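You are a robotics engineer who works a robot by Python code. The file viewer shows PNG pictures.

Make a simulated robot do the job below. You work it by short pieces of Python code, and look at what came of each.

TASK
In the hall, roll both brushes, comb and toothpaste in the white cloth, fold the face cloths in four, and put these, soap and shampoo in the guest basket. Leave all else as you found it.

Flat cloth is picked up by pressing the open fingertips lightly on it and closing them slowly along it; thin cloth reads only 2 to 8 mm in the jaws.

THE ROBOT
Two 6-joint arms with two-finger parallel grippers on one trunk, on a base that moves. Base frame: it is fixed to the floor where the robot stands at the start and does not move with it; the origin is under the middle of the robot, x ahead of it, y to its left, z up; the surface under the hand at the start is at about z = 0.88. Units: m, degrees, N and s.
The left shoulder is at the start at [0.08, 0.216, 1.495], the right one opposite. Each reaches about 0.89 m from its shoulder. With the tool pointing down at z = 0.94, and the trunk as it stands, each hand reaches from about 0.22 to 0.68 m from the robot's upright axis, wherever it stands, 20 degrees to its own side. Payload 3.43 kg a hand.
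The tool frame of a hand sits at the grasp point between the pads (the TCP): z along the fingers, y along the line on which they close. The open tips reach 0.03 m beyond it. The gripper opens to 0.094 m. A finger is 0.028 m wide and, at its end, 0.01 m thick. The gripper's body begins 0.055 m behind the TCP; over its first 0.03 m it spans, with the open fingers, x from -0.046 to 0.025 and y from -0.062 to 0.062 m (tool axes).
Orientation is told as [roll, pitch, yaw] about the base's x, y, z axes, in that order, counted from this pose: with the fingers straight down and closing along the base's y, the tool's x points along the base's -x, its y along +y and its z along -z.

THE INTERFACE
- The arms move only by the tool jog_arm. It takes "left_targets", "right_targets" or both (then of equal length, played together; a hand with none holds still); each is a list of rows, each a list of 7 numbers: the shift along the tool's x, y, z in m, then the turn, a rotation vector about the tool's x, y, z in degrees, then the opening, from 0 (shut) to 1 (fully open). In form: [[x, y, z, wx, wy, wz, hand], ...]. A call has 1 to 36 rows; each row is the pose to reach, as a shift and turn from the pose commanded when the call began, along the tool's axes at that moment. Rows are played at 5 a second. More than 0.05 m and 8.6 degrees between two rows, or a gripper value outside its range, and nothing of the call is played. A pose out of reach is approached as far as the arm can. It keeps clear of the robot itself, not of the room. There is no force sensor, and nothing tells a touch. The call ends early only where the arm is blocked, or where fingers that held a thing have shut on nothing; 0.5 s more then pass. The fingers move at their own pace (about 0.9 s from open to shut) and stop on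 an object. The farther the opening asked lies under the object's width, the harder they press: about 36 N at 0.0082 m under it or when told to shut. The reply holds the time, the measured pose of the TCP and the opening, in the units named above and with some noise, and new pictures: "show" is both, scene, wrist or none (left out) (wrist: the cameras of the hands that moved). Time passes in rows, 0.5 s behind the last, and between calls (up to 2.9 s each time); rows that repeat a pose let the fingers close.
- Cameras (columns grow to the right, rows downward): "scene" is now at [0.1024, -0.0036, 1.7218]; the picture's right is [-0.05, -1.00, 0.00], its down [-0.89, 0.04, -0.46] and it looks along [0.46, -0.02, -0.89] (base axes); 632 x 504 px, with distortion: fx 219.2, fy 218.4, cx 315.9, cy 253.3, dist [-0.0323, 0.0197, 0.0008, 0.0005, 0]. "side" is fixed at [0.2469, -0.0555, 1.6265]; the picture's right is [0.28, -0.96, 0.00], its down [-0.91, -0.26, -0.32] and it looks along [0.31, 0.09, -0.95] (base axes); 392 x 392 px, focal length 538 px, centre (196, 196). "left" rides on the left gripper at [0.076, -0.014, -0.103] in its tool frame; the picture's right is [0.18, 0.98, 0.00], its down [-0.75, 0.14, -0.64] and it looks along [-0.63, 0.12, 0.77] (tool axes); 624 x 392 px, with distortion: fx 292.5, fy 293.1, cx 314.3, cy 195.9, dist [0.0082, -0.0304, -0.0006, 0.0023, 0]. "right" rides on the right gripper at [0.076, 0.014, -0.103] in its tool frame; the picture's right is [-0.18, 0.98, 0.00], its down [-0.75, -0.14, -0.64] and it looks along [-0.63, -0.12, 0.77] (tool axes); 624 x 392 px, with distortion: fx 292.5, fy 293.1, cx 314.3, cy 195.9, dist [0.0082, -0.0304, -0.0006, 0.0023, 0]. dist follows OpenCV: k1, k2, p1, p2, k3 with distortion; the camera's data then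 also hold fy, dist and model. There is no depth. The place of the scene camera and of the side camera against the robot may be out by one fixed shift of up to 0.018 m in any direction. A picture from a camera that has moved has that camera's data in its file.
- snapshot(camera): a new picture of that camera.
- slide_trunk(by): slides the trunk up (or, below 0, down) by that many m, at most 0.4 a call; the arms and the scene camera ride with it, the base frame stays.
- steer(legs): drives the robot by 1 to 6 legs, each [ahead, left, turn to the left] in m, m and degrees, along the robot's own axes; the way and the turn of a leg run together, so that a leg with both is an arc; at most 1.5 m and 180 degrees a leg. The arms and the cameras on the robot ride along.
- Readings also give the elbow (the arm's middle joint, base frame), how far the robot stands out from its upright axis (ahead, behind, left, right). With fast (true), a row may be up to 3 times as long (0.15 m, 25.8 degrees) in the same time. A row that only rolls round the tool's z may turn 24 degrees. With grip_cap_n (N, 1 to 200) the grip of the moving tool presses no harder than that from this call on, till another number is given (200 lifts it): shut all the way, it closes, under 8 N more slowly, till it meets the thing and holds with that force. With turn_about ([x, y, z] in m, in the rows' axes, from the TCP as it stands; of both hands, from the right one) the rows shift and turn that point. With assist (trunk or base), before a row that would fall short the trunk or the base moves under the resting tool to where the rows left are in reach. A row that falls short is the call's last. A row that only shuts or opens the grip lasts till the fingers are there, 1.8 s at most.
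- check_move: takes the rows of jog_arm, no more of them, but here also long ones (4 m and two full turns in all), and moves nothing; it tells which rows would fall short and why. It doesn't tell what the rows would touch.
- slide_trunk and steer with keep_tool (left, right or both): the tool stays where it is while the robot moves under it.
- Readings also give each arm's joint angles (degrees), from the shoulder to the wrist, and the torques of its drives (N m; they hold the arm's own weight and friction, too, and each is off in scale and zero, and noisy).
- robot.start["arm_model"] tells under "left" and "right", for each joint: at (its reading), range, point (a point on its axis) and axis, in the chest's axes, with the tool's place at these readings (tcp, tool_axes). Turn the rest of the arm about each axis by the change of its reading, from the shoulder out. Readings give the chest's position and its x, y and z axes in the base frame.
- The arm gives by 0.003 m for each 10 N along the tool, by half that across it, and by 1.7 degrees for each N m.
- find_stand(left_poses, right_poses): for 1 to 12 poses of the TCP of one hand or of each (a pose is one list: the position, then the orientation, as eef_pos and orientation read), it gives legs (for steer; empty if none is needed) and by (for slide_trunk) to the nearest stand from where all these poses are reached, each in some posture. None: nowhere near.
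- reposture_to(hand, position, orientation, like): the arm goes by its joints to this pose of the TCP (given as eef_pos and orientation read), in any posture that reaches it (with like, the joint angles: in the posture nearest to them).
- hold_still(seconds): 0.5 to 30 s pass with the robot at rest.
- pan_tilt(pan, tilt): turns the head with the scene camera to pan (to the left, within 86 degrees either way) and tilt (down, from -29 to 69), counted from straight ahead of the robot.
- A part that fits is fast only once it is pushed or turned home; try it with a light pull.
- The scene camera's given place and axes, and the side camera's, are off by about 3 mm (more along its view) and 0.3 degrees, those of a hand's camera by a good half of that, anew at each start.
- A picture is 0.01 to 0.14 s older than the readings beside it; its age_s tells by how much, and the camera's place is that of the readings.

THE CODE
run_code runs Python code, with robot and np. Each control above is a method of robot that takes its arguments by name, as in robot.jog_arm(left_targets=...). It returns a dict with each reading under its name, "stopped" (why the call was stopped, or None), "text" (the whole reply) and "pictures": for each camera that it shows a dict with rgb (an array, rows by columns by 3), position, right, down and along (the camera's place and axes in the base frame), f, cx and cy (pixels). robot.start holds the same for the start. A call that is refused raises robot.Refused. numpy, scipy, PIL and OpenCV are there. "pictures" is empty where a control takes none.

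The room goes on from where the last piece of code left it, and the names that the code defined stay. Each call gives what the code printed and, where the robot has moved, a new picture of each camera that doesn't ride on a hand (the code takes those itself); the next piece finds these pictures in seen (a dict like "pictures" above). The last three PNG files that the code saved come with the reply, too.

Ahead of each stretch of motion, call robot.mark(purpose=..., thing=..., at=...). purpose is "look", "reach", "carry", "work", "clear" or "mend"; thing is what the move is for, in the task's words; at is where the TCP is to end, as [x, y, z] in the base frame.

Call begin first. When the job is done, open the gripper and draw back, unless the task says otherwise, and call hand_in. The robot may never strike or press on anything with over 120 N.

Request:
begin()

```text
The code runs in /workdir/runs/start0.
time_s: 0.0
left_eef_pos: [0.4061, 0.2174, 1.0225]
left_orientation: [-0.1, 0.2, -0.1]
left_width: 0.094
left_joint angles: [0.3, -2.4, 0.0, 116.6, 0.1, -114.4, -0.4]
left_joint torques: [-0.78, 7.35, 0.6, 9.13, -0.06, 0.03, 0.03]
left_elbow: [0.102, 0.216, 1.131]
right_eef_pos: [0.4113, -0.2072, 0.9938]
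right_orientation: [0.0, 0.0, 0.0]
right_width: 0.094
right_joint angles: [-1.5, -2.9, 0.0, 111.8, 0.0, -108.9, 1.4]
right_joint torques: [0.08, 10.51, -0.25, 4.85, -0.09, -0.14, -0.15]
right_elbow: [0.099, -0.215, 1.131]
trunk travel left (down, up): [-0.827, 0.013]
robot x, y, heading: [0.0018, -0.0052, 0.1]
stands out: [0.46, 0.33, 0.3, 0.3]
chest position: [0.0002, 0.0, 1.4949]
chest axes: [[1.0, 0.0, -0.0002], [0.0, 1.0, 0.0], [0.0002, 0.0, 1.0]]
head pan, tilt: [-2.9, 62.4]
at 0 s; pictures: scene, side
```

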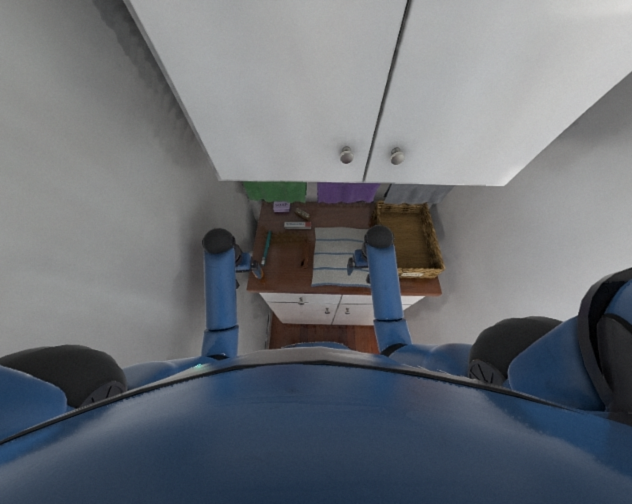

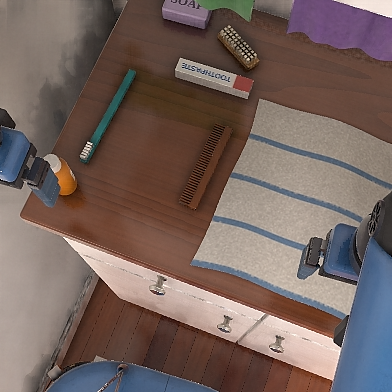

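```python
import json, cv2
from PIL import Image
print({k:(v if k not in('pictures','text') else None) for k,v in robot.start.items()})
print(robot.start['pictures'].keys())
P={}
for c in ['scene','side','left','right']:
    r=robot.snapshot(camera=c)
    p=r['pictures'][c]; P[c]=p
    print(c,{k:v for k,v in p.items() if k!='rgb'})
def save(name,rgb,crop=None,s=2):
    im=Image.fromarray(np.asarray(rgb).astype(np.uint8))
    if crop: im=im.crop(crop)
    im=im.resize((int(im.width*s),int(im.height*s)),Image.BICUBIC); im.save(name)
save('scene.png',P['scene']['rgb'],(200,160,470,350),4)
save('l.png',P['left']['rgb'],None,2)
save('r.png',P['right']['rgb'],None,2)
```

```text
{'stopped': None, 'text': None, 'time_s': 0.0, 'left_eef_pos': [0.4061, 0.2174, 1.0225], 'left_orientation': [-0.1, 0.2, -0.1], 'left_width': 0.094, 'left_joint angles': [0.3, -2.4, 0.0, 116.6, 0.1, -114.4, -0.4], 'left_joint torques': [-0.78, 7.35, 0.6, 9.13, -0.06, 0.03, 0.03], 'left_elbow': [0.102, 0.216, 1.131], 'right_eef_pos': [0.4113, -0.2072, 0.9938], 'right_orientation': [0.0, 0.0, 0.0], 'right_width': 0.094, 'right_joint angles': [-1.5, -2.9, 0.0, 111.8, 0.0, -108.9, 1.4], 'right_joint torques': [0.08, 10.51, -0.25, 4.85, -0.09, -0.14, -0.15], 'right_elbow': [0.099, -0.215, 1.131], 'trunk travel left (down, up)': [-0.827, 0.013], 'robot x, y, heading': [0.0018, -0.0052, 0.1], 'stands out': [0.46, 0.33, 0.3, 0.3], 'chest position': [0.0002, 0.0, 1.4949], 'chest axes': [[1.0, 0.0, -0.0002], [0.0, 1.0, 0.0], [0.0002, 0.0, 1.0]], 'head pan, tilt': [-2.9, 62.4], 'pictures': None, 'arm_model': {'left': {'at': [0.35, -2.41, 0.0, 116.58, 0.06, -114.38, -0.43], 'range': [[-107.0, 107.0], [-66.0, 124.0], [0.0, 0.0], [2.0, 147.0], [-164.0, 164.0], [-115.0, 115.0], [-172.0, 172.0]], 'point': [[0.0797,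 0.2156, 0.1021], [0.0798, 0.2156, 0.0002], [0.0752, 0.2156, -0.1084], [0.1016, 0.2158, -0.3634], [0.2094, 0.2164, -0.3556], [0.4064, 0.2176, -0.2671], [0.4062, 0.2175, -0.3371]], 'axis': [[-0.0002, 0.0, 1.0], [0.0061, -1.0, 0.0], [0.0, 0.0, 0.0], [0.0061, -1.0, 0.0], [-0.9122, -0.0055, -0.4097], [0.0056, -1.0, 0.0009], [0.0033, 0.0009, 1.0]], 'slides': [False, False, False, False, False, False, False], 'tcp': [0.4057, 0.2174, -0.4721], 'tool_axes': [[-1.0, 0.0019, 0.0033], [0.0019, 1.0, -0.001], [-0.0033, -0.0009, -1.0]]}, 'right': {'at': [-1.48, -2.86, 0.0, 111.75, -0.04, -108.92, 1.45], 'range': [[-107.0, 107.0], [-66.0, 124.0], [0.0, 0.0], [2.0, 147.0], [-164.0, 164.0], [-115.0, 115.0], [-172.0, 172.0]], 'point': [[0.0797, -0.2156, 0.1021], [0.0798, -0.2156, 0.0002], [0.0744, -0.2158, -0.1084], [0.0987, -0.2151, -0.3636], [0.2068, -0.2123, -0.3657], [0.411, -0.2071, -0.2958], [0.411, -0.2071, -0.3658]], 'axis': [[0.0002, 0.0, -1.0], [0.0258, -0.9997, 0.0], [0.0, 0.0, 0.0], [0.0258, -0.9997, 0.0], [0.9458, 0.0245, 0.3239], [0.0256, -0.9997, 0.0006], [-0.0003, -0.0007, -1.0]], 'slides': [False, False, False, False, False, False, False], 'tcp': [0.411, -0.2072, -0.5008], 'tool_axes': [[-1.0, -0.0003, 0.0003], [-0.0003, 1.0, -0.0007], [-0.0003, -0.0007, -1.0]]}}}
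dict_keys(['scene', 'right', 'left', 'side'])
scene {'position': array([ 0.1024, -0.0036,  1.7218]), 'right': array([-0.05  , -0.9987,  0.    ]), 'down': array([-0.8854,  0.0443, -0.4628]), 'along': array([ 0.4622, -0.0231, -0.8865]), 'f': 219.2, 'cx': 315.9, 'cy': 253.3, 'fy': 218.4, 'dist': array([-0.0323,  0.0197,  0.0008,  0.0005,  0.    ]), 'model': 'radial', 'age_s': 0.041}
side {'position': array([ 0.2469, -0.0555,  1.6265]), 'right': array([ 0.2775, -0.9607,  0.    ]), 'down': array([-0.909 , -0.2625, -0.3238]), 'along': array([ 0.3111,  0.0898, -0.9461]), 'f': 538.5, 'cx': 196.0, 'cy': 196.0, 'age_s': 0.123}
left {'position': array([0.3309, 0.2033, 1.1249]), 'right': array([-0.1823,  0.9832, -0.001 ]), 'down': array([0.7564, 0.1409, 0.6388]), 'along': array([ 0.6282,  0.1157, -0.7694]), 'f': 292.5, 'cx': 314.3, 'cy': 195.9, 'fy': 293.1, 'dist': array([ 0.0082, -0.0304, -0.0006,  0.0023,  0.    ]), 'model': 'radial', 'age_s': 0.024}
right {'position': array([ 0.335 , -0.1927,  1.0966]), 'right': array([ 0.1839,  0.983 , -0.0019]), 'down': array([ 0.7542, -0.1399,  0.6415]), 'along': array([ 0.6303, -0.1194, -0.7671]), 'f': 292.5, 'cx': 314.3, 'cy': 195.9, 'fy': 293.1, 'dist': array([ 0.0082, -0.0304, -0.0006,  0.0023,  0.    ]), 'model': 'radial', 'age_s': 0.028}
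at 0 s; pictures: scene.png, l.png, r.png
```

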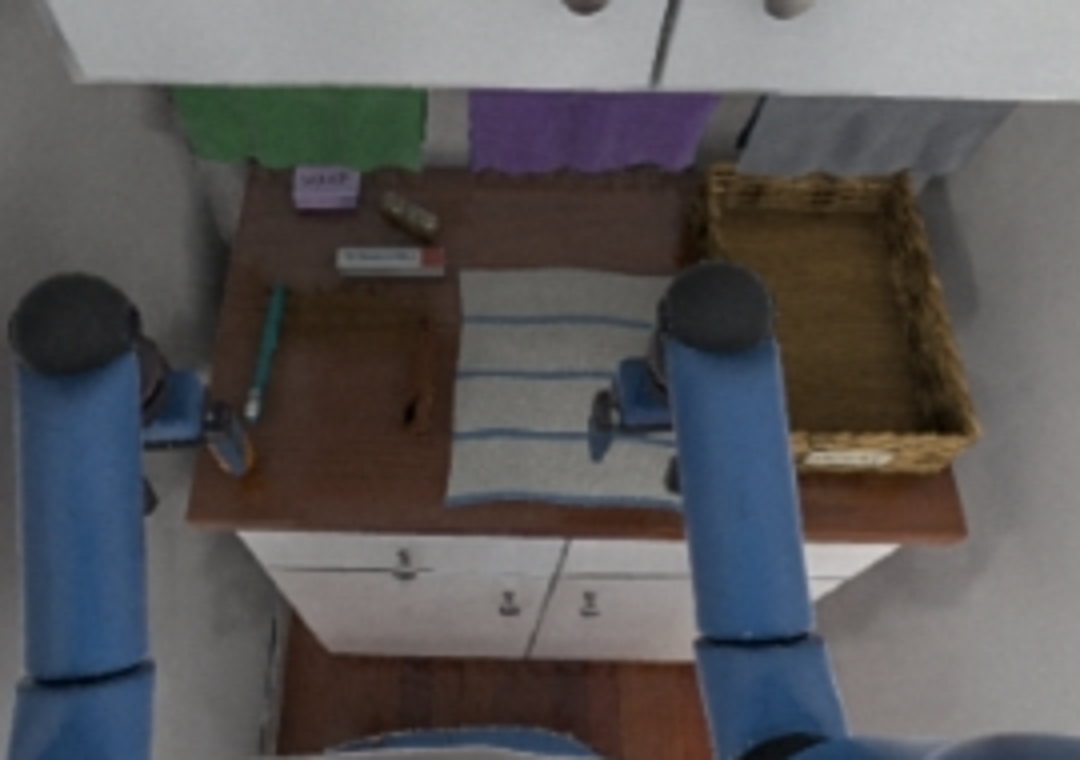

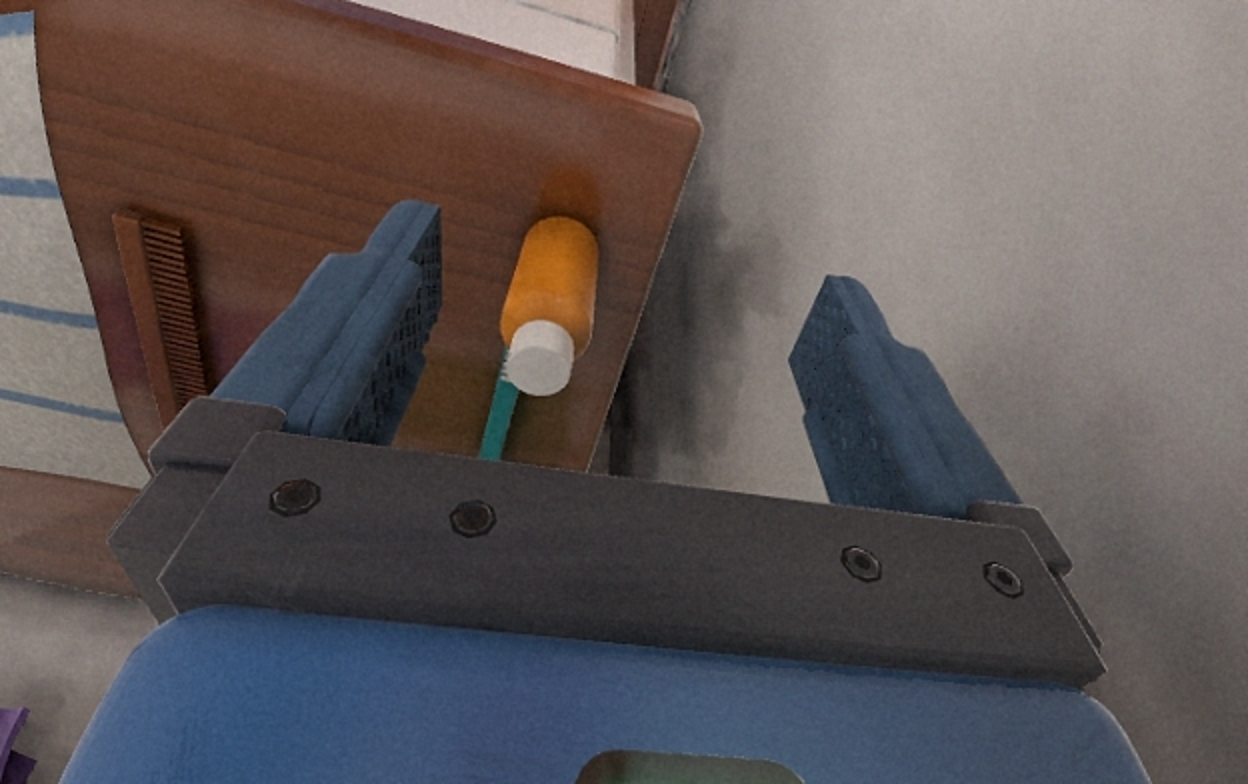

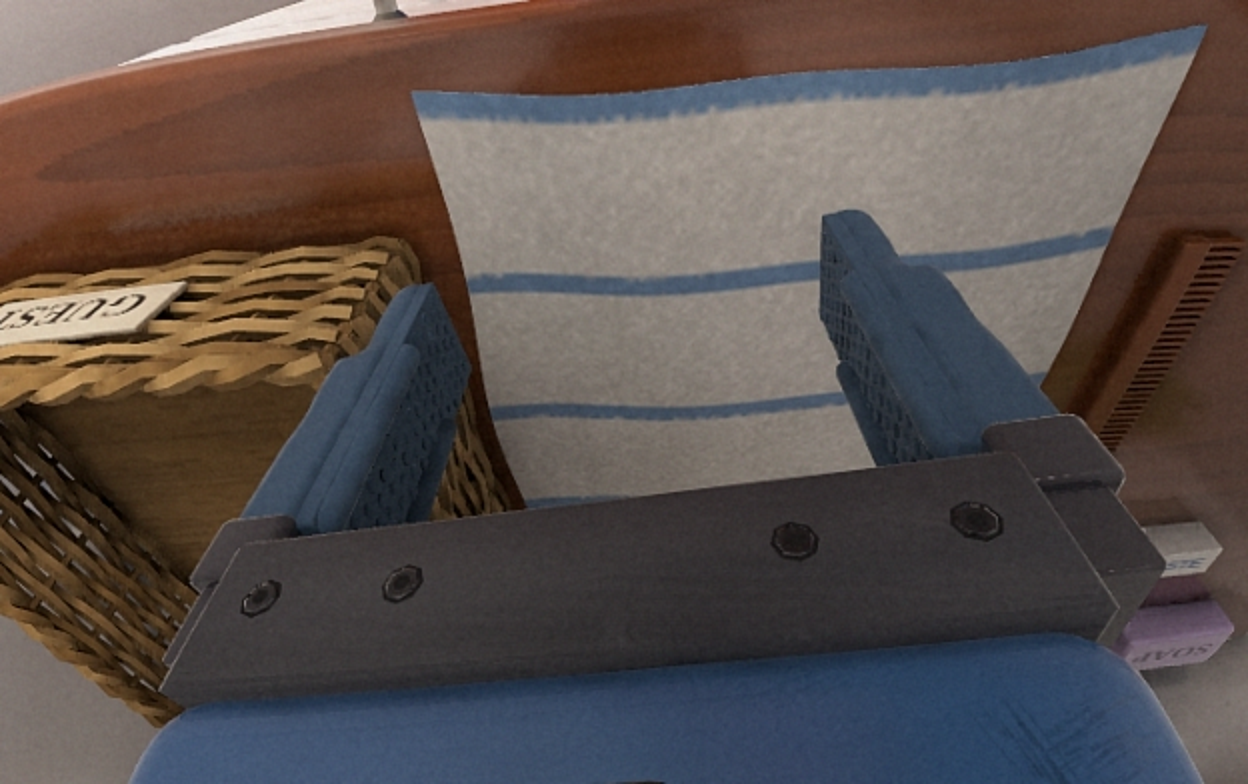

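```python
from scipy.spatial.transform import Rotation as Rot
def ray(p,u,v):
    if 'dist' in p and p.get('dist') is not None:
        K=np.array([[p['f'],0,p['cx']],[0,p.get('fy',p['f']),p['cy']],[0,0,1]])
        xy=cv2.undistortPoints(np.array([[[u,v]]],float),K,np.array(p['dist'],float))[0,0]
    else:
        xy=[(u-p['cx'])/p['f'],(v-p['cy'])/p['f']]
    d=xy[0]*np.array(p['right'])+xy[1]*np.array(p['down'])+np.array(p['along'])
    return np.array(p['position']),d/np.linalg.norm(d)
def onz(p,u,v,z):
    o,d=ray(p,u,v); return o+d*(z-o[2])/d[2]
def onx(p,u,v,x):
    o,d=ray(p,u,v); return o+d*(x-o[0])/d[0]
def proj(p,X):
    X=np.atleast_2d(X)-np.array(p['position'])
    c=np.stack([X@np.array(p['right']),X@np.array(p['down']),X@np.array(p['along'])],1)
    K=np.array([[p['f'],0,p['cx']],[0,p.get('fy',p['f']),p['cy']],[0,0,1]])
    dist=np.array(p['dist'],float) if p.get('dist') is not None else np.zeros(5)
    return cv2.projectPoints(c,np.zeros(3),np.zeros(3),K,dist)[0][:,0]
def tri(*obs):
    A=np.zeros((3,3));b=np.zeros(3);R=[]
    for p,u,v in obs:
        o,d=ray(p,u,v);M=np.eye(3)-np.outer(d,d);A+=M;b+=M@o;R.append((o,M))
    X=np.linalg.solve(A,b)
    return X.round(4),[round(float(np.linalg.norm(M@(X-o))),4) for o,M in R]
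np.set_printoptions(suppress=True,precision=4,linewidth=150)
save('side.png',P['side']['rgb'],None,3)
save('scene.png',P['scene']['rgb'],None,2)
S=P['side'];C=P['scene'];L=P['left'];Rr=P['right']
print('cloth near left corner',tri((S,191.5,264),(Rr,603,13),(L,17,6)), tri((S,191.5,264),(C,200+447/4,160+502/4)))
print('table near left corner',tri((S,20.5,216),(L,351,63)),tri((S,20.5,216),(C,200+187/4,160+520/4)))
```

```text
cloth near left corner (array([ 0.3928, -0.01  ,  0.8806]), [0.0035, 0.0027, 0.0028]) (array([ 0.3951, -0.004 ,  0.8783]), [0.0027, 0.0027])
table near left corner (array([0.3863, 0.2396, 0.9065]), [0.0011, 0.0011]) (array([0.4018, 0.2696, 0.8392]), [0.0022, 0.0022])
at 0 s; pictures: side.png, scene.png
```

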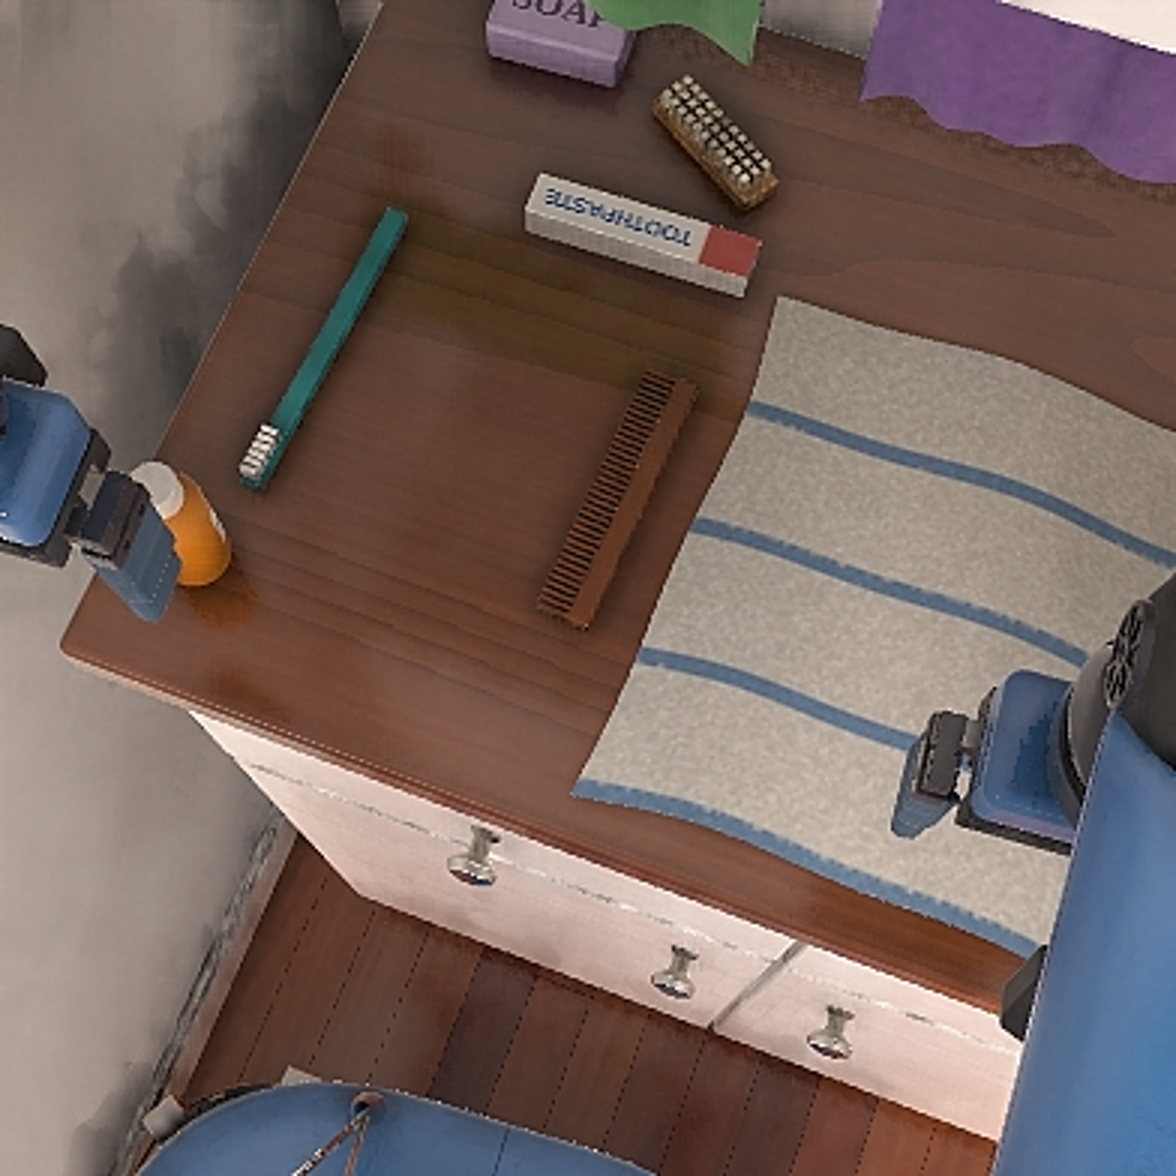

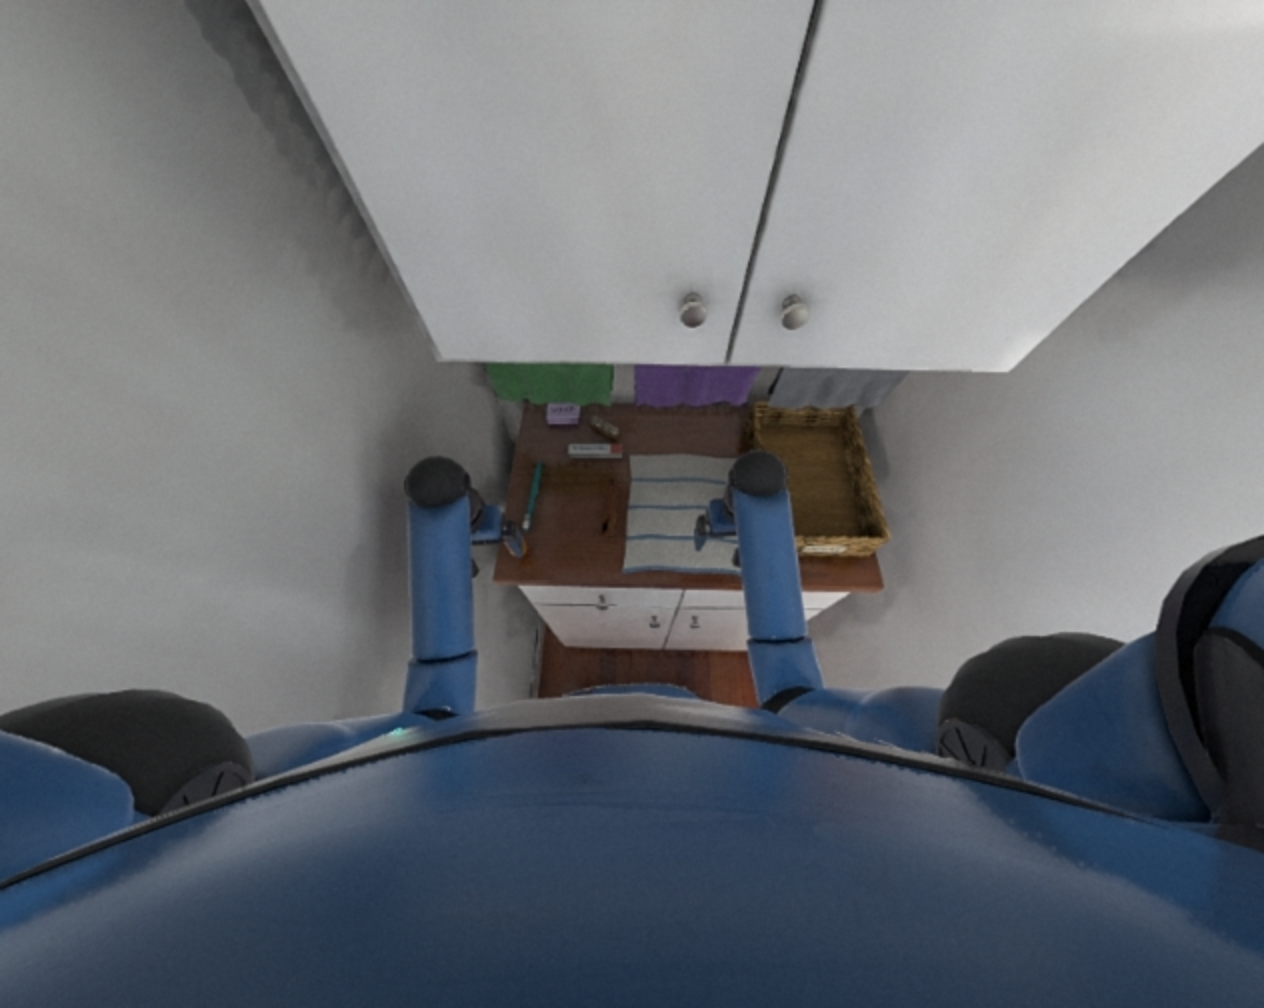

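```python
Z=0.88
for n,(u,v) in dict(tbl_nl=(62,648),tbl_back=(790,37),tbl_front=(1000,1000),cloth_nl=(574,793),cloth_fl=(781,297),tb_head=(253,488),tb_tail=(397,212),comb_n=(565,620),comb_f=(672,378),tp_l=(526,232),tp_r=(745,296),nb_a=(655,105),nb_b=(750,210),soap_l=(490,52),soap_r=(615,85),sham=(200,560)).items():
    print(n,onz(S,u/3,v/3,Z))
print()
for n,(u,v) in dict(tbl_nl=(187,520),tbl_nr=(967,538),tbl_fl=(250,167),cloth_nl=(447,502),cloth_fl=(461,269),bask_nr_bottom=(950,470)).items():
    print(n,onz(C,200+u/4,160+v/4,Z))
for n,(u,v) in dict(cloth_nr=(413,92),cloth_nl=(1205,27),b=(420,265)).items():
    print(n,onz(Rr,u/2,v/2,Z))
print('sham',onz(L,566/2,245/2,Z),tri((L,541/2,360/2),(S,152/3,485/3)))
# cabinet bottom edge
for x in [0.5,0.55,0.6,0.65,0.7]:
    print(x,onx(C,440/2,360/2,x),onx(C,1010/2,371/2,x),onx(S,1000/3,0,x),onx(S,392,50/3,x))
# purple corner
print(tri((S,862/3,98/3),(C,200+470/4,160+168/4)),tri((S,750/3,63/3),(C,200+422/4,160+170/4)))
```

```text
tbl_nl [0.3926 0.2506 0.88  ]
tbl_back [ 0.8328 -0.0026  0.88  ]
tbl_front [ 0.3558 -0.2167  0.88  ]
cloth_nl [ 0.3931 -0.0065  0.88  ]
cloth_fl [ 0.6741 -0.0367  0.88  ]
tb_head [0.4967 0.1906 0.88  ]
tb_tail [0.6669 0.1712 0.88  ]
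comb_n [0.4735 0.0215 0.88  ]
comb_f [0.6133 0.0056 0.88  ]
tp_l [0.6742 0.102  0.88  ]
tp_r [ 0.6694 -0.0186  0.88  ]
nb_a [0.7693 0.0574 0.88  ]
nb_b [ 0.72   -0.0084  0.88  ]
soap_l [0.7773 0.1538 0.88  ]
soap_r [0.7757 0.0818 0.88  ]
sham [0.4534 0.2025 0.88  ]

tbl_nl [0.3893 0.2589 0.88  ]
tbl_nr [ 0.3314 -0.5157  0.88  ]
tbl_fl [0.8441 0.2248 0.88  ]
cloth_nl [ 0.3956 -0.0015  0.88  ]
cloth_fl [ 0.6776 -0.0293  0.88  ]
bask_nr_bottom [ 0.4036 -0.5208  0.88  ]
cloth_nr [ 0.3697 -0.2742  0.88  ]
cloth_nl [ 0.3946 -0.0126  0.88  ]
b [ 0.431  -0.2981  0.88  ]
sham [0.4517 0.1967 0.88  ] (array([0.4508, 0.1987, 0.9739]), [0.0046, 0.0046])
0.5 [0.5    0.2007 1.352 ] [ 0.5    -0.5219  1.2997] [ 0.5    -0.0767  1.3324] [ 0.5    -0.1166  1.3297]
0.55 [0.55   0.2264 1.3055] [ 0.55   -0.5871  1.2466] [ 0.55   -0.0809  1.2743] [ 0.55   -0.1286  1.2711]
0.6 [0.6    0.252  1.2589] [ 0.6    -0.6523  1.1935] [ 0.6    -0.0851  1.2162] [ 0.6    -0.1407  1.2124]
0.65 [0.65   0.2777 1.2124] [ 0.65   -0.7175  1.1404] [ 0.65   -0.0892  1.1581] [ 0.65   -0.1527  1.1538]
0.7 [0.7    0.3034 1.1659] [ 0.7    -0.7826  1.0873] [ 0.7    -0.0934  1.1   ] [ 0.7    -0.1648  1.0952]
(array([ 0.7127, -0.0458,  1.0089]), [0.0059, 0.0059]) (array([0.7317, 0.0071, 0.9879]), [0.0036, 0.0036])
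at 0 s; pictures: none, as the robot has not moved
```

```python
print('wall L',onz(S,295/3,838/3,0),onz(S,190/3,1085/3,0),onz(C,541/2,690/2,0),onz(C,546/2,630/2,0))
print('floor front',onz(S,360/3,897/3,0),onz(S,995/3,1138/3,0))
for z in (0.94,0.96,0.98):
    print(z,[onz(C,200+u/4,160+v/4,z) for u,v in [(978,437),(908,172),(710,170)]],onz(Rr,330/2,365/2,z))
R0=np.diag([-1.,1,-1])
def RM(o): return Rot.from_euler('xyz',o,degrees=True).as_matrix()@R0
def OR(R): return Rot.from_matrix(R@R0).as_euler('xyz',degrees=True)
AM=robot.start['arm_model']
def fk(h,q,chest=np.array([0.0002,0,1.4949]),CA=np.eye(3)):
    m=AM[h];R=np.eye(3);t=np.zeros(3);pts=[]
    for i in range(7):
        a=np.array(m['axis'][i]);p=np.array(m['point'][i]);pts.append(CA@(R@p+t)+chest)
        if np.linalg.norm(a)<.5: continue
        Ri=Rot.from_rotvec(a/np.linalg.norm(a)*np.radians(q[i]-m['at'][i])).as_matrix()
        t=R@(p-Ri@p)+t;R=R@Ri
    return CA@(R@np.array(m['tcp'])+t)+chest,CA@R@np.array(m['tool_axes']).T,np.array(pts)
from scipy.optimize import least_squares
def ik(h,p,R,q0,chest=np.array([0.0002,0,1.4949]),CA=np.eye(3)):
    idx=[0,1,3,4,5,6]
    def f(x):
        q=np.zeros(7);q[idx]=x;pp,RR,_=fk(h,q,chest,CA)
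        return np.r_[(pp-p)*10,Rot.from_matrix(RR@R.T).as_rotvec()]
    s=least_squares(f,np.array(q0)[idx],x_scale=30);q=np.zeros(7);q[idx]=s.x
    rg=np.array(AM[h]['range']);ok=s.cost<1e-6 and np.all(q>=rg[:,0]-1e-6) and np.all(q<=rg[:,1]+1e-6)
    return q.round(1),ok
ST=dict(robot.start)
CMD={h:[np.array(ST[h+'_eef_pos']),RM(ST[h+'_orientation']),1.0] for h in('left','right')}
def rows_of(h,path):
    p0,Ra,_=CMD[h]
    return [[*map(float,Ra.T@(p-p0)),*map(float,Rot.from_matrix(Ra.T@R).as_rotvec(degrees=True)),float(np.clip(g,0,1))] for p,R,g in path]
def W(p,o,g): return (np.array(p,float),RM(o) if np.ndim(o)==1 else o,g)
def dense(wps,blend=0.03):
    # polyline in pose space, corners rounded
    from scipy.spatial.transform import Slerp
    ps=np.array([w[0] for w in wps]);qs=Rot.from_matrix([w[1] for w in wps]);gs=np.array([w[2] for w in wps],float)
    d=[max(np.linalg.norm(ps[i+1]-ps[i]),(qs[i].inv()*qs[i+1]).magnitude()*0.33,1e-4) for i in range(len(wps)-1)]
    s=np.r_[0,np.cumsum(d)];n=max(int(s[-1]/0.001),4);t=np.linspace(0,s[-1],n)
    Pp=np.stack([np.interp(t,s,ps[:,k]) for k in range(3)],1);Q=Slerp(s,qs)(np.clip(t,0,s[-1])).as_quat();G=np.interp(t,s,gs)
    for i in range(1,n):
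        if Q[i]@Q[i-1]<0: Q[i]*=-1
    k=int(blend/0.001)
    if k>1 and len(wps)>2:
        def sm(A):
            B=A.copy()
            for i in range(n):
                w=min(k//2,i,n-1-i);B[i]=A[i-w:i+w+1].mean(0)
            return B
        Pp=sm(Pp);Q=sm(Q)
    return t,Pp,Q,G
def plan(h,wps,v=0.04,blend=0.04,n=None,ease=True,start=None):
    t,Pp,Q,G=dense([tuple(start or CMD[h])]+list(wps),blend)
    def samp(n):
        u=np.arange(1,n+1)/n
        if ease and n>3:
            w=np.minimum(1,np.minimum(np.arange(n)+0.9,n-np.arange(n)-0.3)/2);u=np.cumsum(w)/w.sum()
        out=[]
        for x in u*t[-1]:
            q=np.array([np.interp(x,t,Q[:,k]) for k in range(4)])
            out.append((np.array([np.interp(x,t,Pp[:,k]) for k in range(3)]),Rot.from_quat(q).as_matrix(),float(np.interp(x,t,G))))
        return out
    if n is None:
        n=max(1,int(np.ceil(t[-1]/v)))
        if ease and n>3: n+=1
    while True:
        o=samp(n);pr=[tuple(start or CMD[h])]+o
        if all(np.linalg.norm(a[0]-b[0])<0.049 and Rot.from_matrix(a[1].T@b[1]).magnitude()<np.radians(8.4) for a,b in zip(pr,pr[1:])): return o
        n+=1
def rep(r):
    for h in('left','right'): print(h,r[h+'_eef_pos'],r[h+'_orientation'],'w',r[h+'_width'],'q',r[h+'_joint angles'],'tq',r[h+'_joint torques'])
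    print('t',r['time_s'],'stopped',r['stopped'],'chest',r['chest position'])
def sync(h,r=None):
    r=r or ST;CMD[h][0]=np.array(r[h+'_eef_pos']);CMD[h][1]=RM(r[h+'_orientation'])
def play(left=None,right=None,quiet=False,**kw):
    global ST
    paths={h:list(p) for h,p in(('left',left),('right',right)) if p}
    n=max(len(p) for p in paths.values())
    for p in paths.values(): p+= [p[-1]]*(n-len(p))
    for i in range(0,n,36):
        r=robot.jog_arm(**{h+'_targets':rows_of(h,p[i:i+36]) for h,p in paths.items()},**kw);ST=r
        for h,p in paths.items(): CMD[h]=list(p[i:i+36][-1])
        if r['stopped']:
            print(r['text'])
            for h in paths: sync(h,r)
            raise RuntimeError('stopped: '+str(r['stopped']))
    if not quiet: rep(r)
    return r
def chk(left=None,right=None):
    paths={h:list(p) for h,p in(('left',left),('right',right)) if p}
    n=max(len(p) for p in paths.values())
    for p in paths.values(): p+= [p[-1]]*(n-len(p))
    ii=np.unique(np.linspace(0,n-1,min(n,36)).round().astype(int))
    r=robot.check_move(**{h+'_targets':rows_of(h,[p[i] for i in ii]) for h,p in paths.items()});print(n,'rows;',r['text'][:900])
def snap(c,name=None,s=2,crop=None):
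    p=robot.snapshot(camera=c)['pictures'][c]
    if name: save(name,p['rgb'],crop,s)
    return p
for p,o in [((0.46,-0.30,1.10),(0,-72,8)),((0.48,-0.3,1.08),(0,-70,10))]:
    q,ok=ik('right',np.array(p),RM(o),ST['right_joint angles']);print(q,ok,fk('right',q)[2][[3,5]],np.array(p)+RM(o)@[0.076,0.014,-0.103])
```

```text
wall L [0.443  0.3093 0.    ] [0.1895 0.3267 0.    ] [0.2598 0.3207 0.    ] [0.4766 0.3105 0.    ]
floor front [0.4051 0.2272 0.    ] [ 0.3571 -0.4275  0.    ]
0.94 [array([ 0.4147, -0.5221,  0.94  ]), array([ 0.7472, -0.5492,  0.94  ]), array([ 0.7603, -0.3202,  0.94  ])] [ 0.4338 -0.3141  0.94  ]
0.96 [array([ 0.4067, -0.5089,  0.96  ]), array([ 0.7307, -0.5352,  0.96  ]), array([ 0.7434, -0.3121,  0.96  ])] [ 0.4212 -0.2986  0.96  ]
0.98 [array([ 0.3987, -0.4956,  0.98  ]), array([ 0.7142, -0.5212,  0.98  ]), array([ 0.7266, -0.304 ,  0.98  ])] [ 0.4085 -0.2831  0.98  ]
[ 30.8 -22.    0.  121.9  54.1 -47.4 -57. ] True [[-0.0071 -0.1637  1.1452]
 [ 0.267  -0.3271  1.1633]] [ 0.3378 -0.303   1.0595]
[ 29.3 -18.3   0.  116.8  53.1 -48.1 -57.3] True [[ 0.0114 -0.1771  1.1394]
 [ 0.2901 -0.3335  1.1497]] [ 0.3567 -0.3075  1.0438]
at 0 s; pictures: none, as the robot has not moved
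```

```python
pr=plan('right',[W((0.45,-0.26,1.05),(0,-25,4),1),W((0.50,-0.38,1.09),(0,-68,10),1)])
chk(right=pr)
q,ok=ik('right',pr[-1][0],pr[-1][1],ST['right_joint angles']);print(q,ok,fk('right',q)[2][[3,5]])
```

```text
11 rows; every row is in reach
[ 40.3  -7.8   0.  110.9  55.  -60.5 -59.4] True [[ 0.0705 -0.2075  1.131 ]
 [ 0.3127 -0.413   1.1669]]
at 0 s; pictures: scene, side
```

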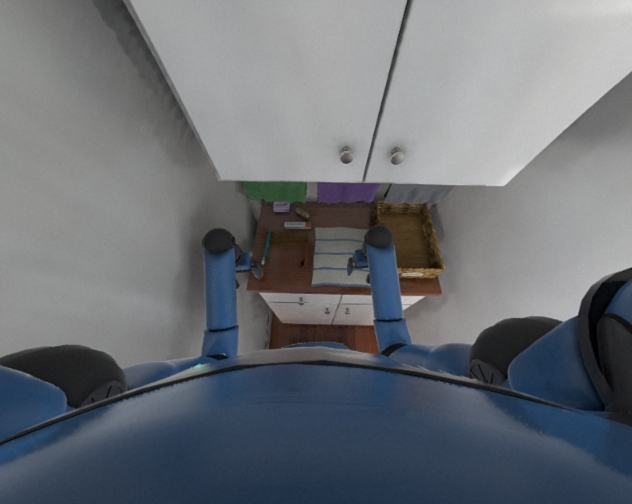

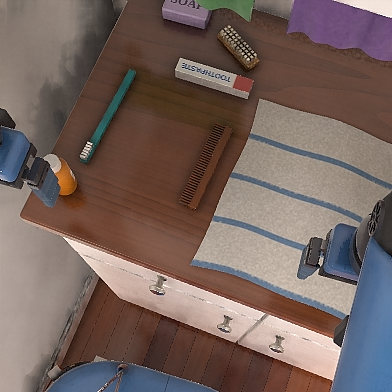

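```python
robot.mark(purpose='look',thing='face cloths and the rail under the cabinet',at=[0.50,-0.38,1.09])
play(right=pr)
R1=snap('right')
def saveflip(name,p,s=2): save(name,np.asarray(p['rgb'])[::-1,::-1],None,s)
saveflip('r.png',R1)
```

```text
left [0.4062, 0.2174, 1.0222] [-0.1, 0.2, -0.1] w 0.094 q [0.3, -2.4, 0.0, 116.5, 0.1, -114.3, -0.4] tq [-0.7, 7.46, 0.6, 9.02, -0.09, 0.03, 0.04]
right [0.4997, -0.3803, 1.0902] [0.2, -68.2, 10.0] w 0.094 q [40.5, -7.7, 0.0, 110.8, 55.5, -60.8, -59.7] tq [-0.22, 8.95, -0.31, 5.81, 0.49, 0.3, -0.11]
t 2.8 stopped None chest [0.0002, 0.0, 1.4949]
at 3 s; pictures: scene, side, r.png
```

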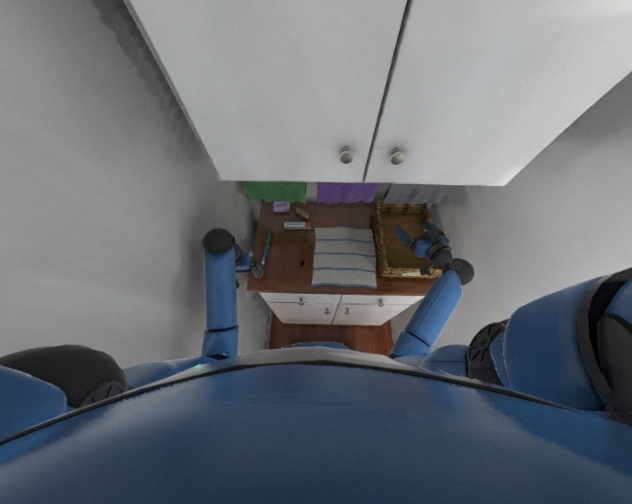

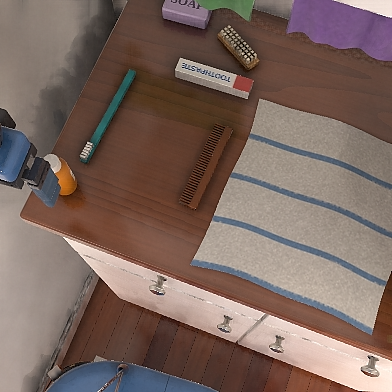

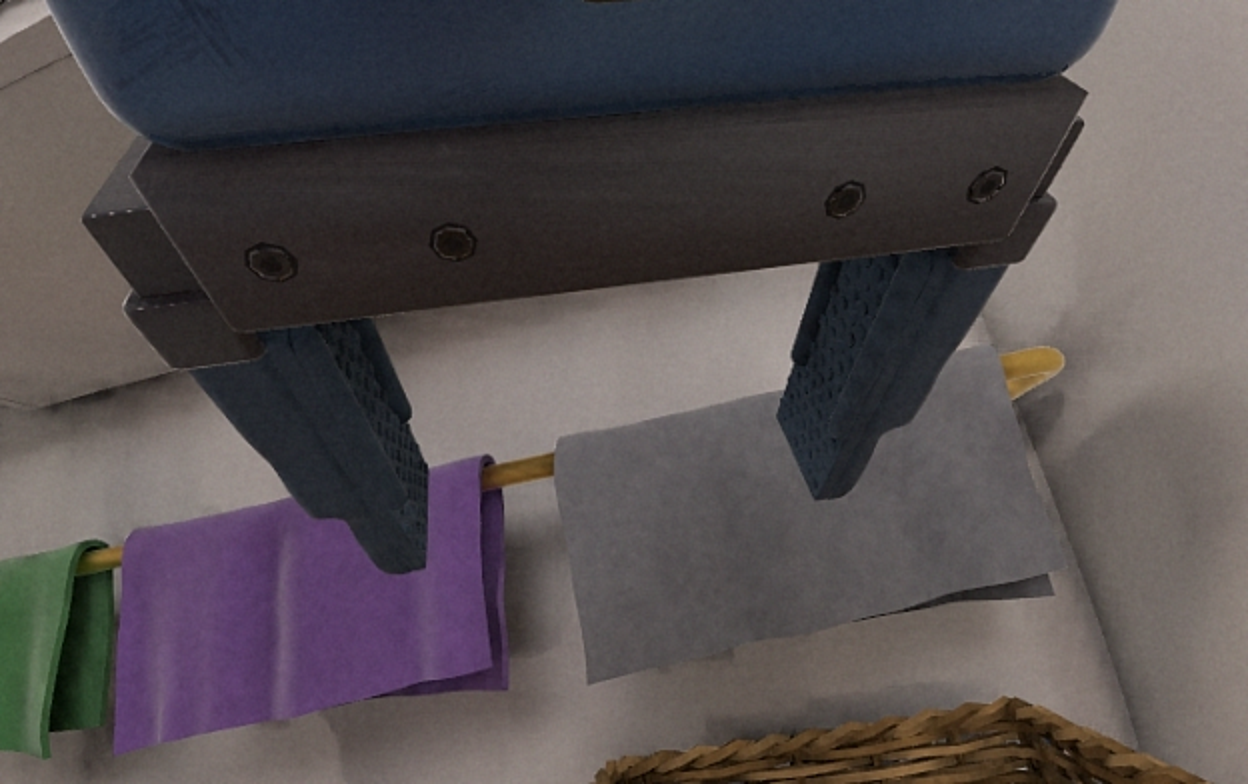

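```python
def uf(u,v,s=2): return (623-(u/s-0.25),391-(v/s-0.25))
C1=snap('scene');S1=snap('side')
save('scene.png',C1['rgb'],(230,165,470,305),5)
save('side.png',S1['rgb'],(140,0,392,130),5)
print(R1['position'])
print('purple BL',tri((R1,*uf(114,755)),(S,862/3,98/3)),tri((R1,*uf(114,755)),(C,200+470/4,160+168/4)))
print('green BR',tri((R1,*uf(47,757)),(S,750/3,63/3)))
print('purple BR',tri((R1,*uf(492,667)),(C,200+695/4,160+165/4)))
print('grey BL',tri((R1,*uf(588,683)),(C,200+740/4,160+170/4)))
print('grey BR',tri((R1,*uf(1062,568)),(C,200+962/4,160+168/4)))
YAW=-4.3;U=np.array([np.cos(np.radians(YAW)),np.sin(np.radians(YAW)),0]);V=np.array([-U[1],U[0],0]);O=np.array([0.391,0.254,0])
def D(u,v,z): return O+U*u+V*v+np.array([0,0,z])
def toD(X): X=np.array(X)-O;return np.array([X@U,X@V,X[2]])
def onu(p,a,b,u):
    o,d=ray(p,a,b);return o+d*(u-(o-O)@U)/(d@U)
for u in (0.33,0.35,0.37):
    print(u,[toD(onu(R1,*uf(*q),u)) for q in [(100,561),(520,470),(1045,360)]])
print('cab back',[toD(onu(R1,*uf(*q),0.46)) for q in [(40,407),(170,373)]])
print('cab front',[(u,toD(onu(R1,*uf(40,70),u)),toD(onu(C,220,180,u))) for u in (0.12,0.15,0.18)])
print('basket back rim',tri((R1,*uf(1010,700)),(C,200+908/4,160+172/4)))
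```

```text
[ 0.3756 -0.3879  1.0578]
purple BL (array([ 0.7097, -0.0517,  1.0095]), [0.0015, 0.0015]) (array([ 0.7194, -0.0419,  1.008 ]), [0.0015, 0.0015])
green BR (array([0.7132, 0.0012, 1.0109]), [0.0018, 0.0018])
purple BR (array([ 0.7008, -0.2763,  1.0234]), [0.0043, 0.0043])
grey BL (array([ 0.7026, -0.3264,  1.0089]), [0.0024, 0.0024])
grey BR (array([ 0.6792, -0.555 ,  1.0243]), [0.0063, 0.0063])
0.33 [array([ 0.33  , -0.2795,  1.119 ]), array([ 0.33  , -0.5434,  1.1209]), array([ 0.33  , -0.8097,  1.1203])]
0.35 [array([ 0.35  , -0.2552,  1.1232]), array([ 0.35  , -0.5368,  1.1251]), array([ 0.35  , -0.821 ,  1.1245])]
0.37 [array([ 0.37  , -0.2308,  1.1273]), array([ 0.37  , -0.5303,  1.1294]), array([ 0.37  , -0.8324,  1.1287])]
cab back [array([ 0.46  , -0.033 ,  1.3045]), array([ 0.46  , -0.1831,  1.3036])]
cab front [(0.12, array([ 0.12  , -0.4981,  1.2036]), array([ 0.12  , -0.0405,  1.3449])), (0.15, array([ 0.15  , -0.4488,  1.2538]), array([ 0.15  , -0.0222,  1.3158])), (0.18, array([ 0.18  , -0.3996,  1.3039]), array([ 0.18  , -0.0038,  1.2867]))]
basket back rim (array([ 0.73  , -0.5384,  0.9611]), [0.0034, 0.0034])
at 3 s; pictures: scene.png, side.png
```

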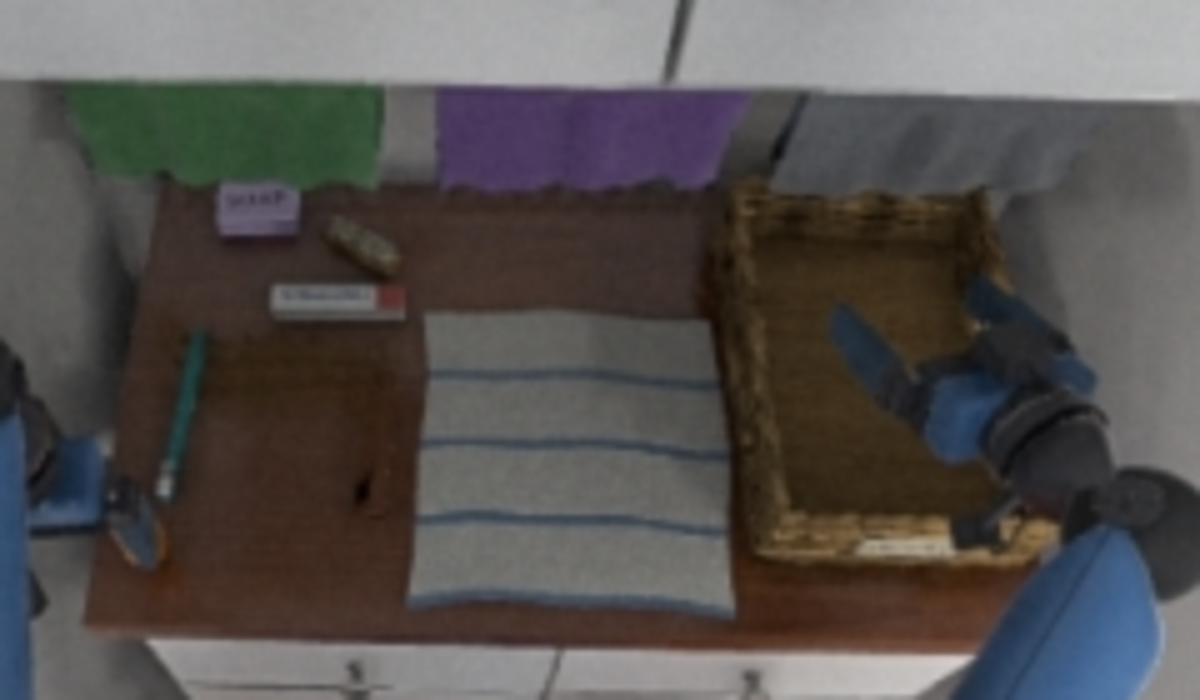

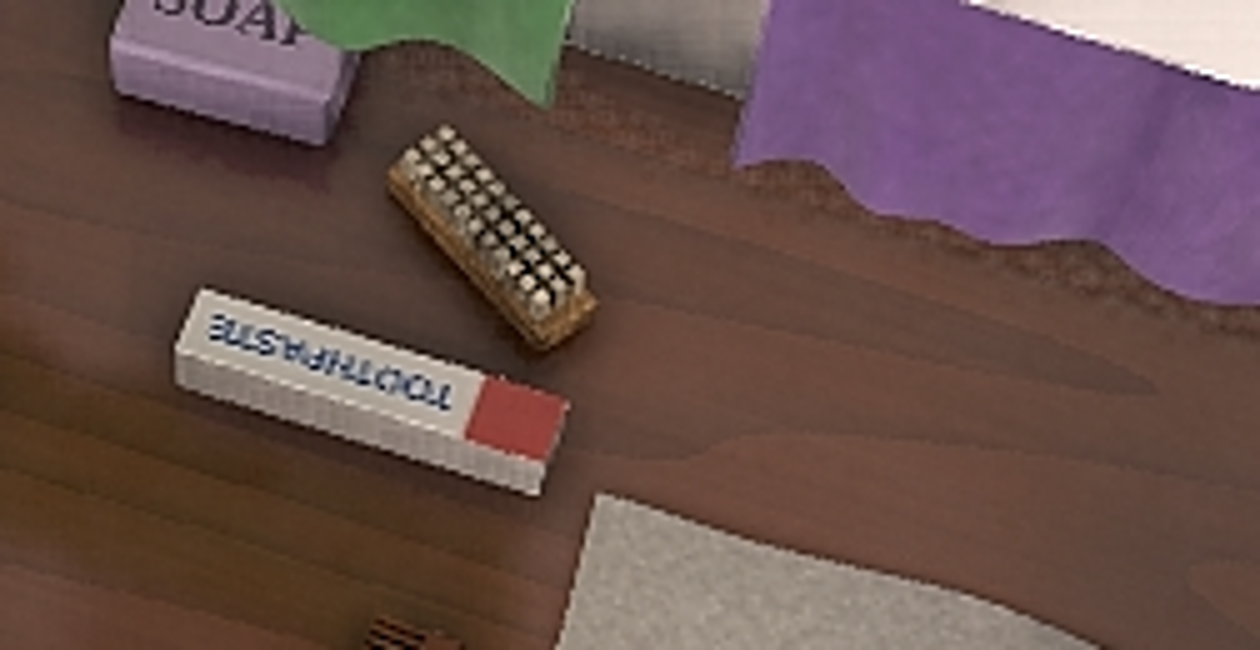

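```python
def sD(u,v,z,s=5,off=(140,0),p=None): return toD(onz(p or S1,off[0]+(u+.5)/s-.5,off[1]+(v+.5)/s-.5,z))
print('tp bottom',sD(178,385,.88),sD(540,494,.88))
for z in (.90,.905): print('tp top',z,sD(175,343,z),sD(545,458,z),sD(203,290,z),sD(568,403,z))
print('nb',sD(388,185,.88),sD(545,350,.88),sD(595,318,.88),'top',[sD(*q,.902) for q in[(405,160),(445,130),(540,302),(578,270)]])
print('soap',sD(112,90,.88),sD(325,143,.88))
save('side.png',S1['rgb'],(60,50,260,230),6)
f=lambda u,v,z:sD(u,v,z,3,(0,0))
print('cloth',[f(*q,.881) for q in [(574,793),(781,297),(700,520),(640,655),(1122,1000)]])
print('cloth scene',[toD(onz(C1,230+u/5,165+v/5,.881)) for u,v in [(408,606),(426,314),(711,321),(735,616)]])
print('cloth right cam',toD(onz(Rr,413/2,92/2,.881)),toD(onz(Rr,1205/2,27/2,.881)),[toD(onz(Rr,u/2,v/2,.881)) for u,v in[(470,283),(492,412),(524,505),(1112,237)]])
print('comb left cam',[toD(onz(L,u/2,v/2,.884)) for u,v in[(112,215),(180,227),(163,425),(207,395)]], 'cloth edge',[toD(onz(L,u/2,v/2,.881)) for u,v in[(33,12),(57,187),(95,320),(120,415),(145,485)]])
print('toothbrush left cam',toD(onz(L,490/2,455/2,.887)),toD(onz(L,508/2,385/2,.887)))
```

```text
tp bottom [ 0.295  -0.1297  0.88  ] [ 0.2981 -0.2497  0.88  ]
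tp top 0.9 [ 0.2975 -0.1285  0.9   ] [ 0.2992 -0.2491  0.9   ] [ 0.3183 -0.1299  0.9   ] [ 0.3198 -0.2496  0.9   ]
tp top 0.905 [ 0.2946 -0.1298  0.905 ] [ 0.2963 -0.2495  0.905 ] [ 0.3153 -0.1312  0.905 ] [ 0.3168 -0.2501  0.905 ]
nb [ 0.3885 -0.167   0.88  ] [ 0.3477 -0.2347  0.88  ] [ 0.3644 -0.2459  0.88  ] top [array([ 0.3842, -0.1734,  0.902 ]), array([ 0.3992, -0.1816,  0.902 ]), array([ 0.3496, -0.2303,  0.902 ]), array([ 0.3648, -0.2377,  0.902 ])]
soap [ 0.3914 -0.0691  0.88  ] [ 0.3965 -0.1422  0.88  ]
cloth [array([ 0.0217, -0.2591,  0.881 ]), array([ 0.3039, -0.2681,  0.881 ]), array([ 0.1717, -0.2694,  0.881 ]), array([ 0.0958, -0.2652,  0.881 ]), array([ 0.0194, -0.5226,  0.881 ])]
cloth scene [array([ 0.0203, -0.254 ,  0.881 ]), array([ 0.3032, -0.2609,  0.881 ]), array([ 0.3023, -0.5234,  0.881 ]), array([ 0.0183, -0.5159,  0.881 ])]
cloth right cam [ 0.0182 -0.5279  0.881 ] [ 0.0233 -0.2664  0.881 ] [array([ 0.0911, -0.5291,  0.881 ]), array([ 0.1625, -0.5386,  0.881 ]), array([ 0.2343, -0.5388,  0.881 ]), array([ 0.0984, -0.2715,  0.881 ])]
comb left cam [array([ 0.0987, -0.248 ,  0.884 ]), array([ 0.0973, -0.2187,  0.884 ]), array([ 0.2292, -0.2546,  0.884 ]), array([ 0.1983, -0.225 ,  0.884 ])] cloth edge [array([ 0.0197, -0.2656,  0.881 ]), array([ 0.0924, -0.2726,  0.881 ]), array([ 0.1635, -0.275 ,  0.881 ]), array([ 0.2311, -0.2804,  0.881 ]), array([ 0.2932, -0.2817,  0.881 ])]
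toothbrush left cam [ 0.2016 -0.0706  0.887 ] [ 0.1466 -0.0671  0.887 ]
at 3 s; pictures: side.png
```

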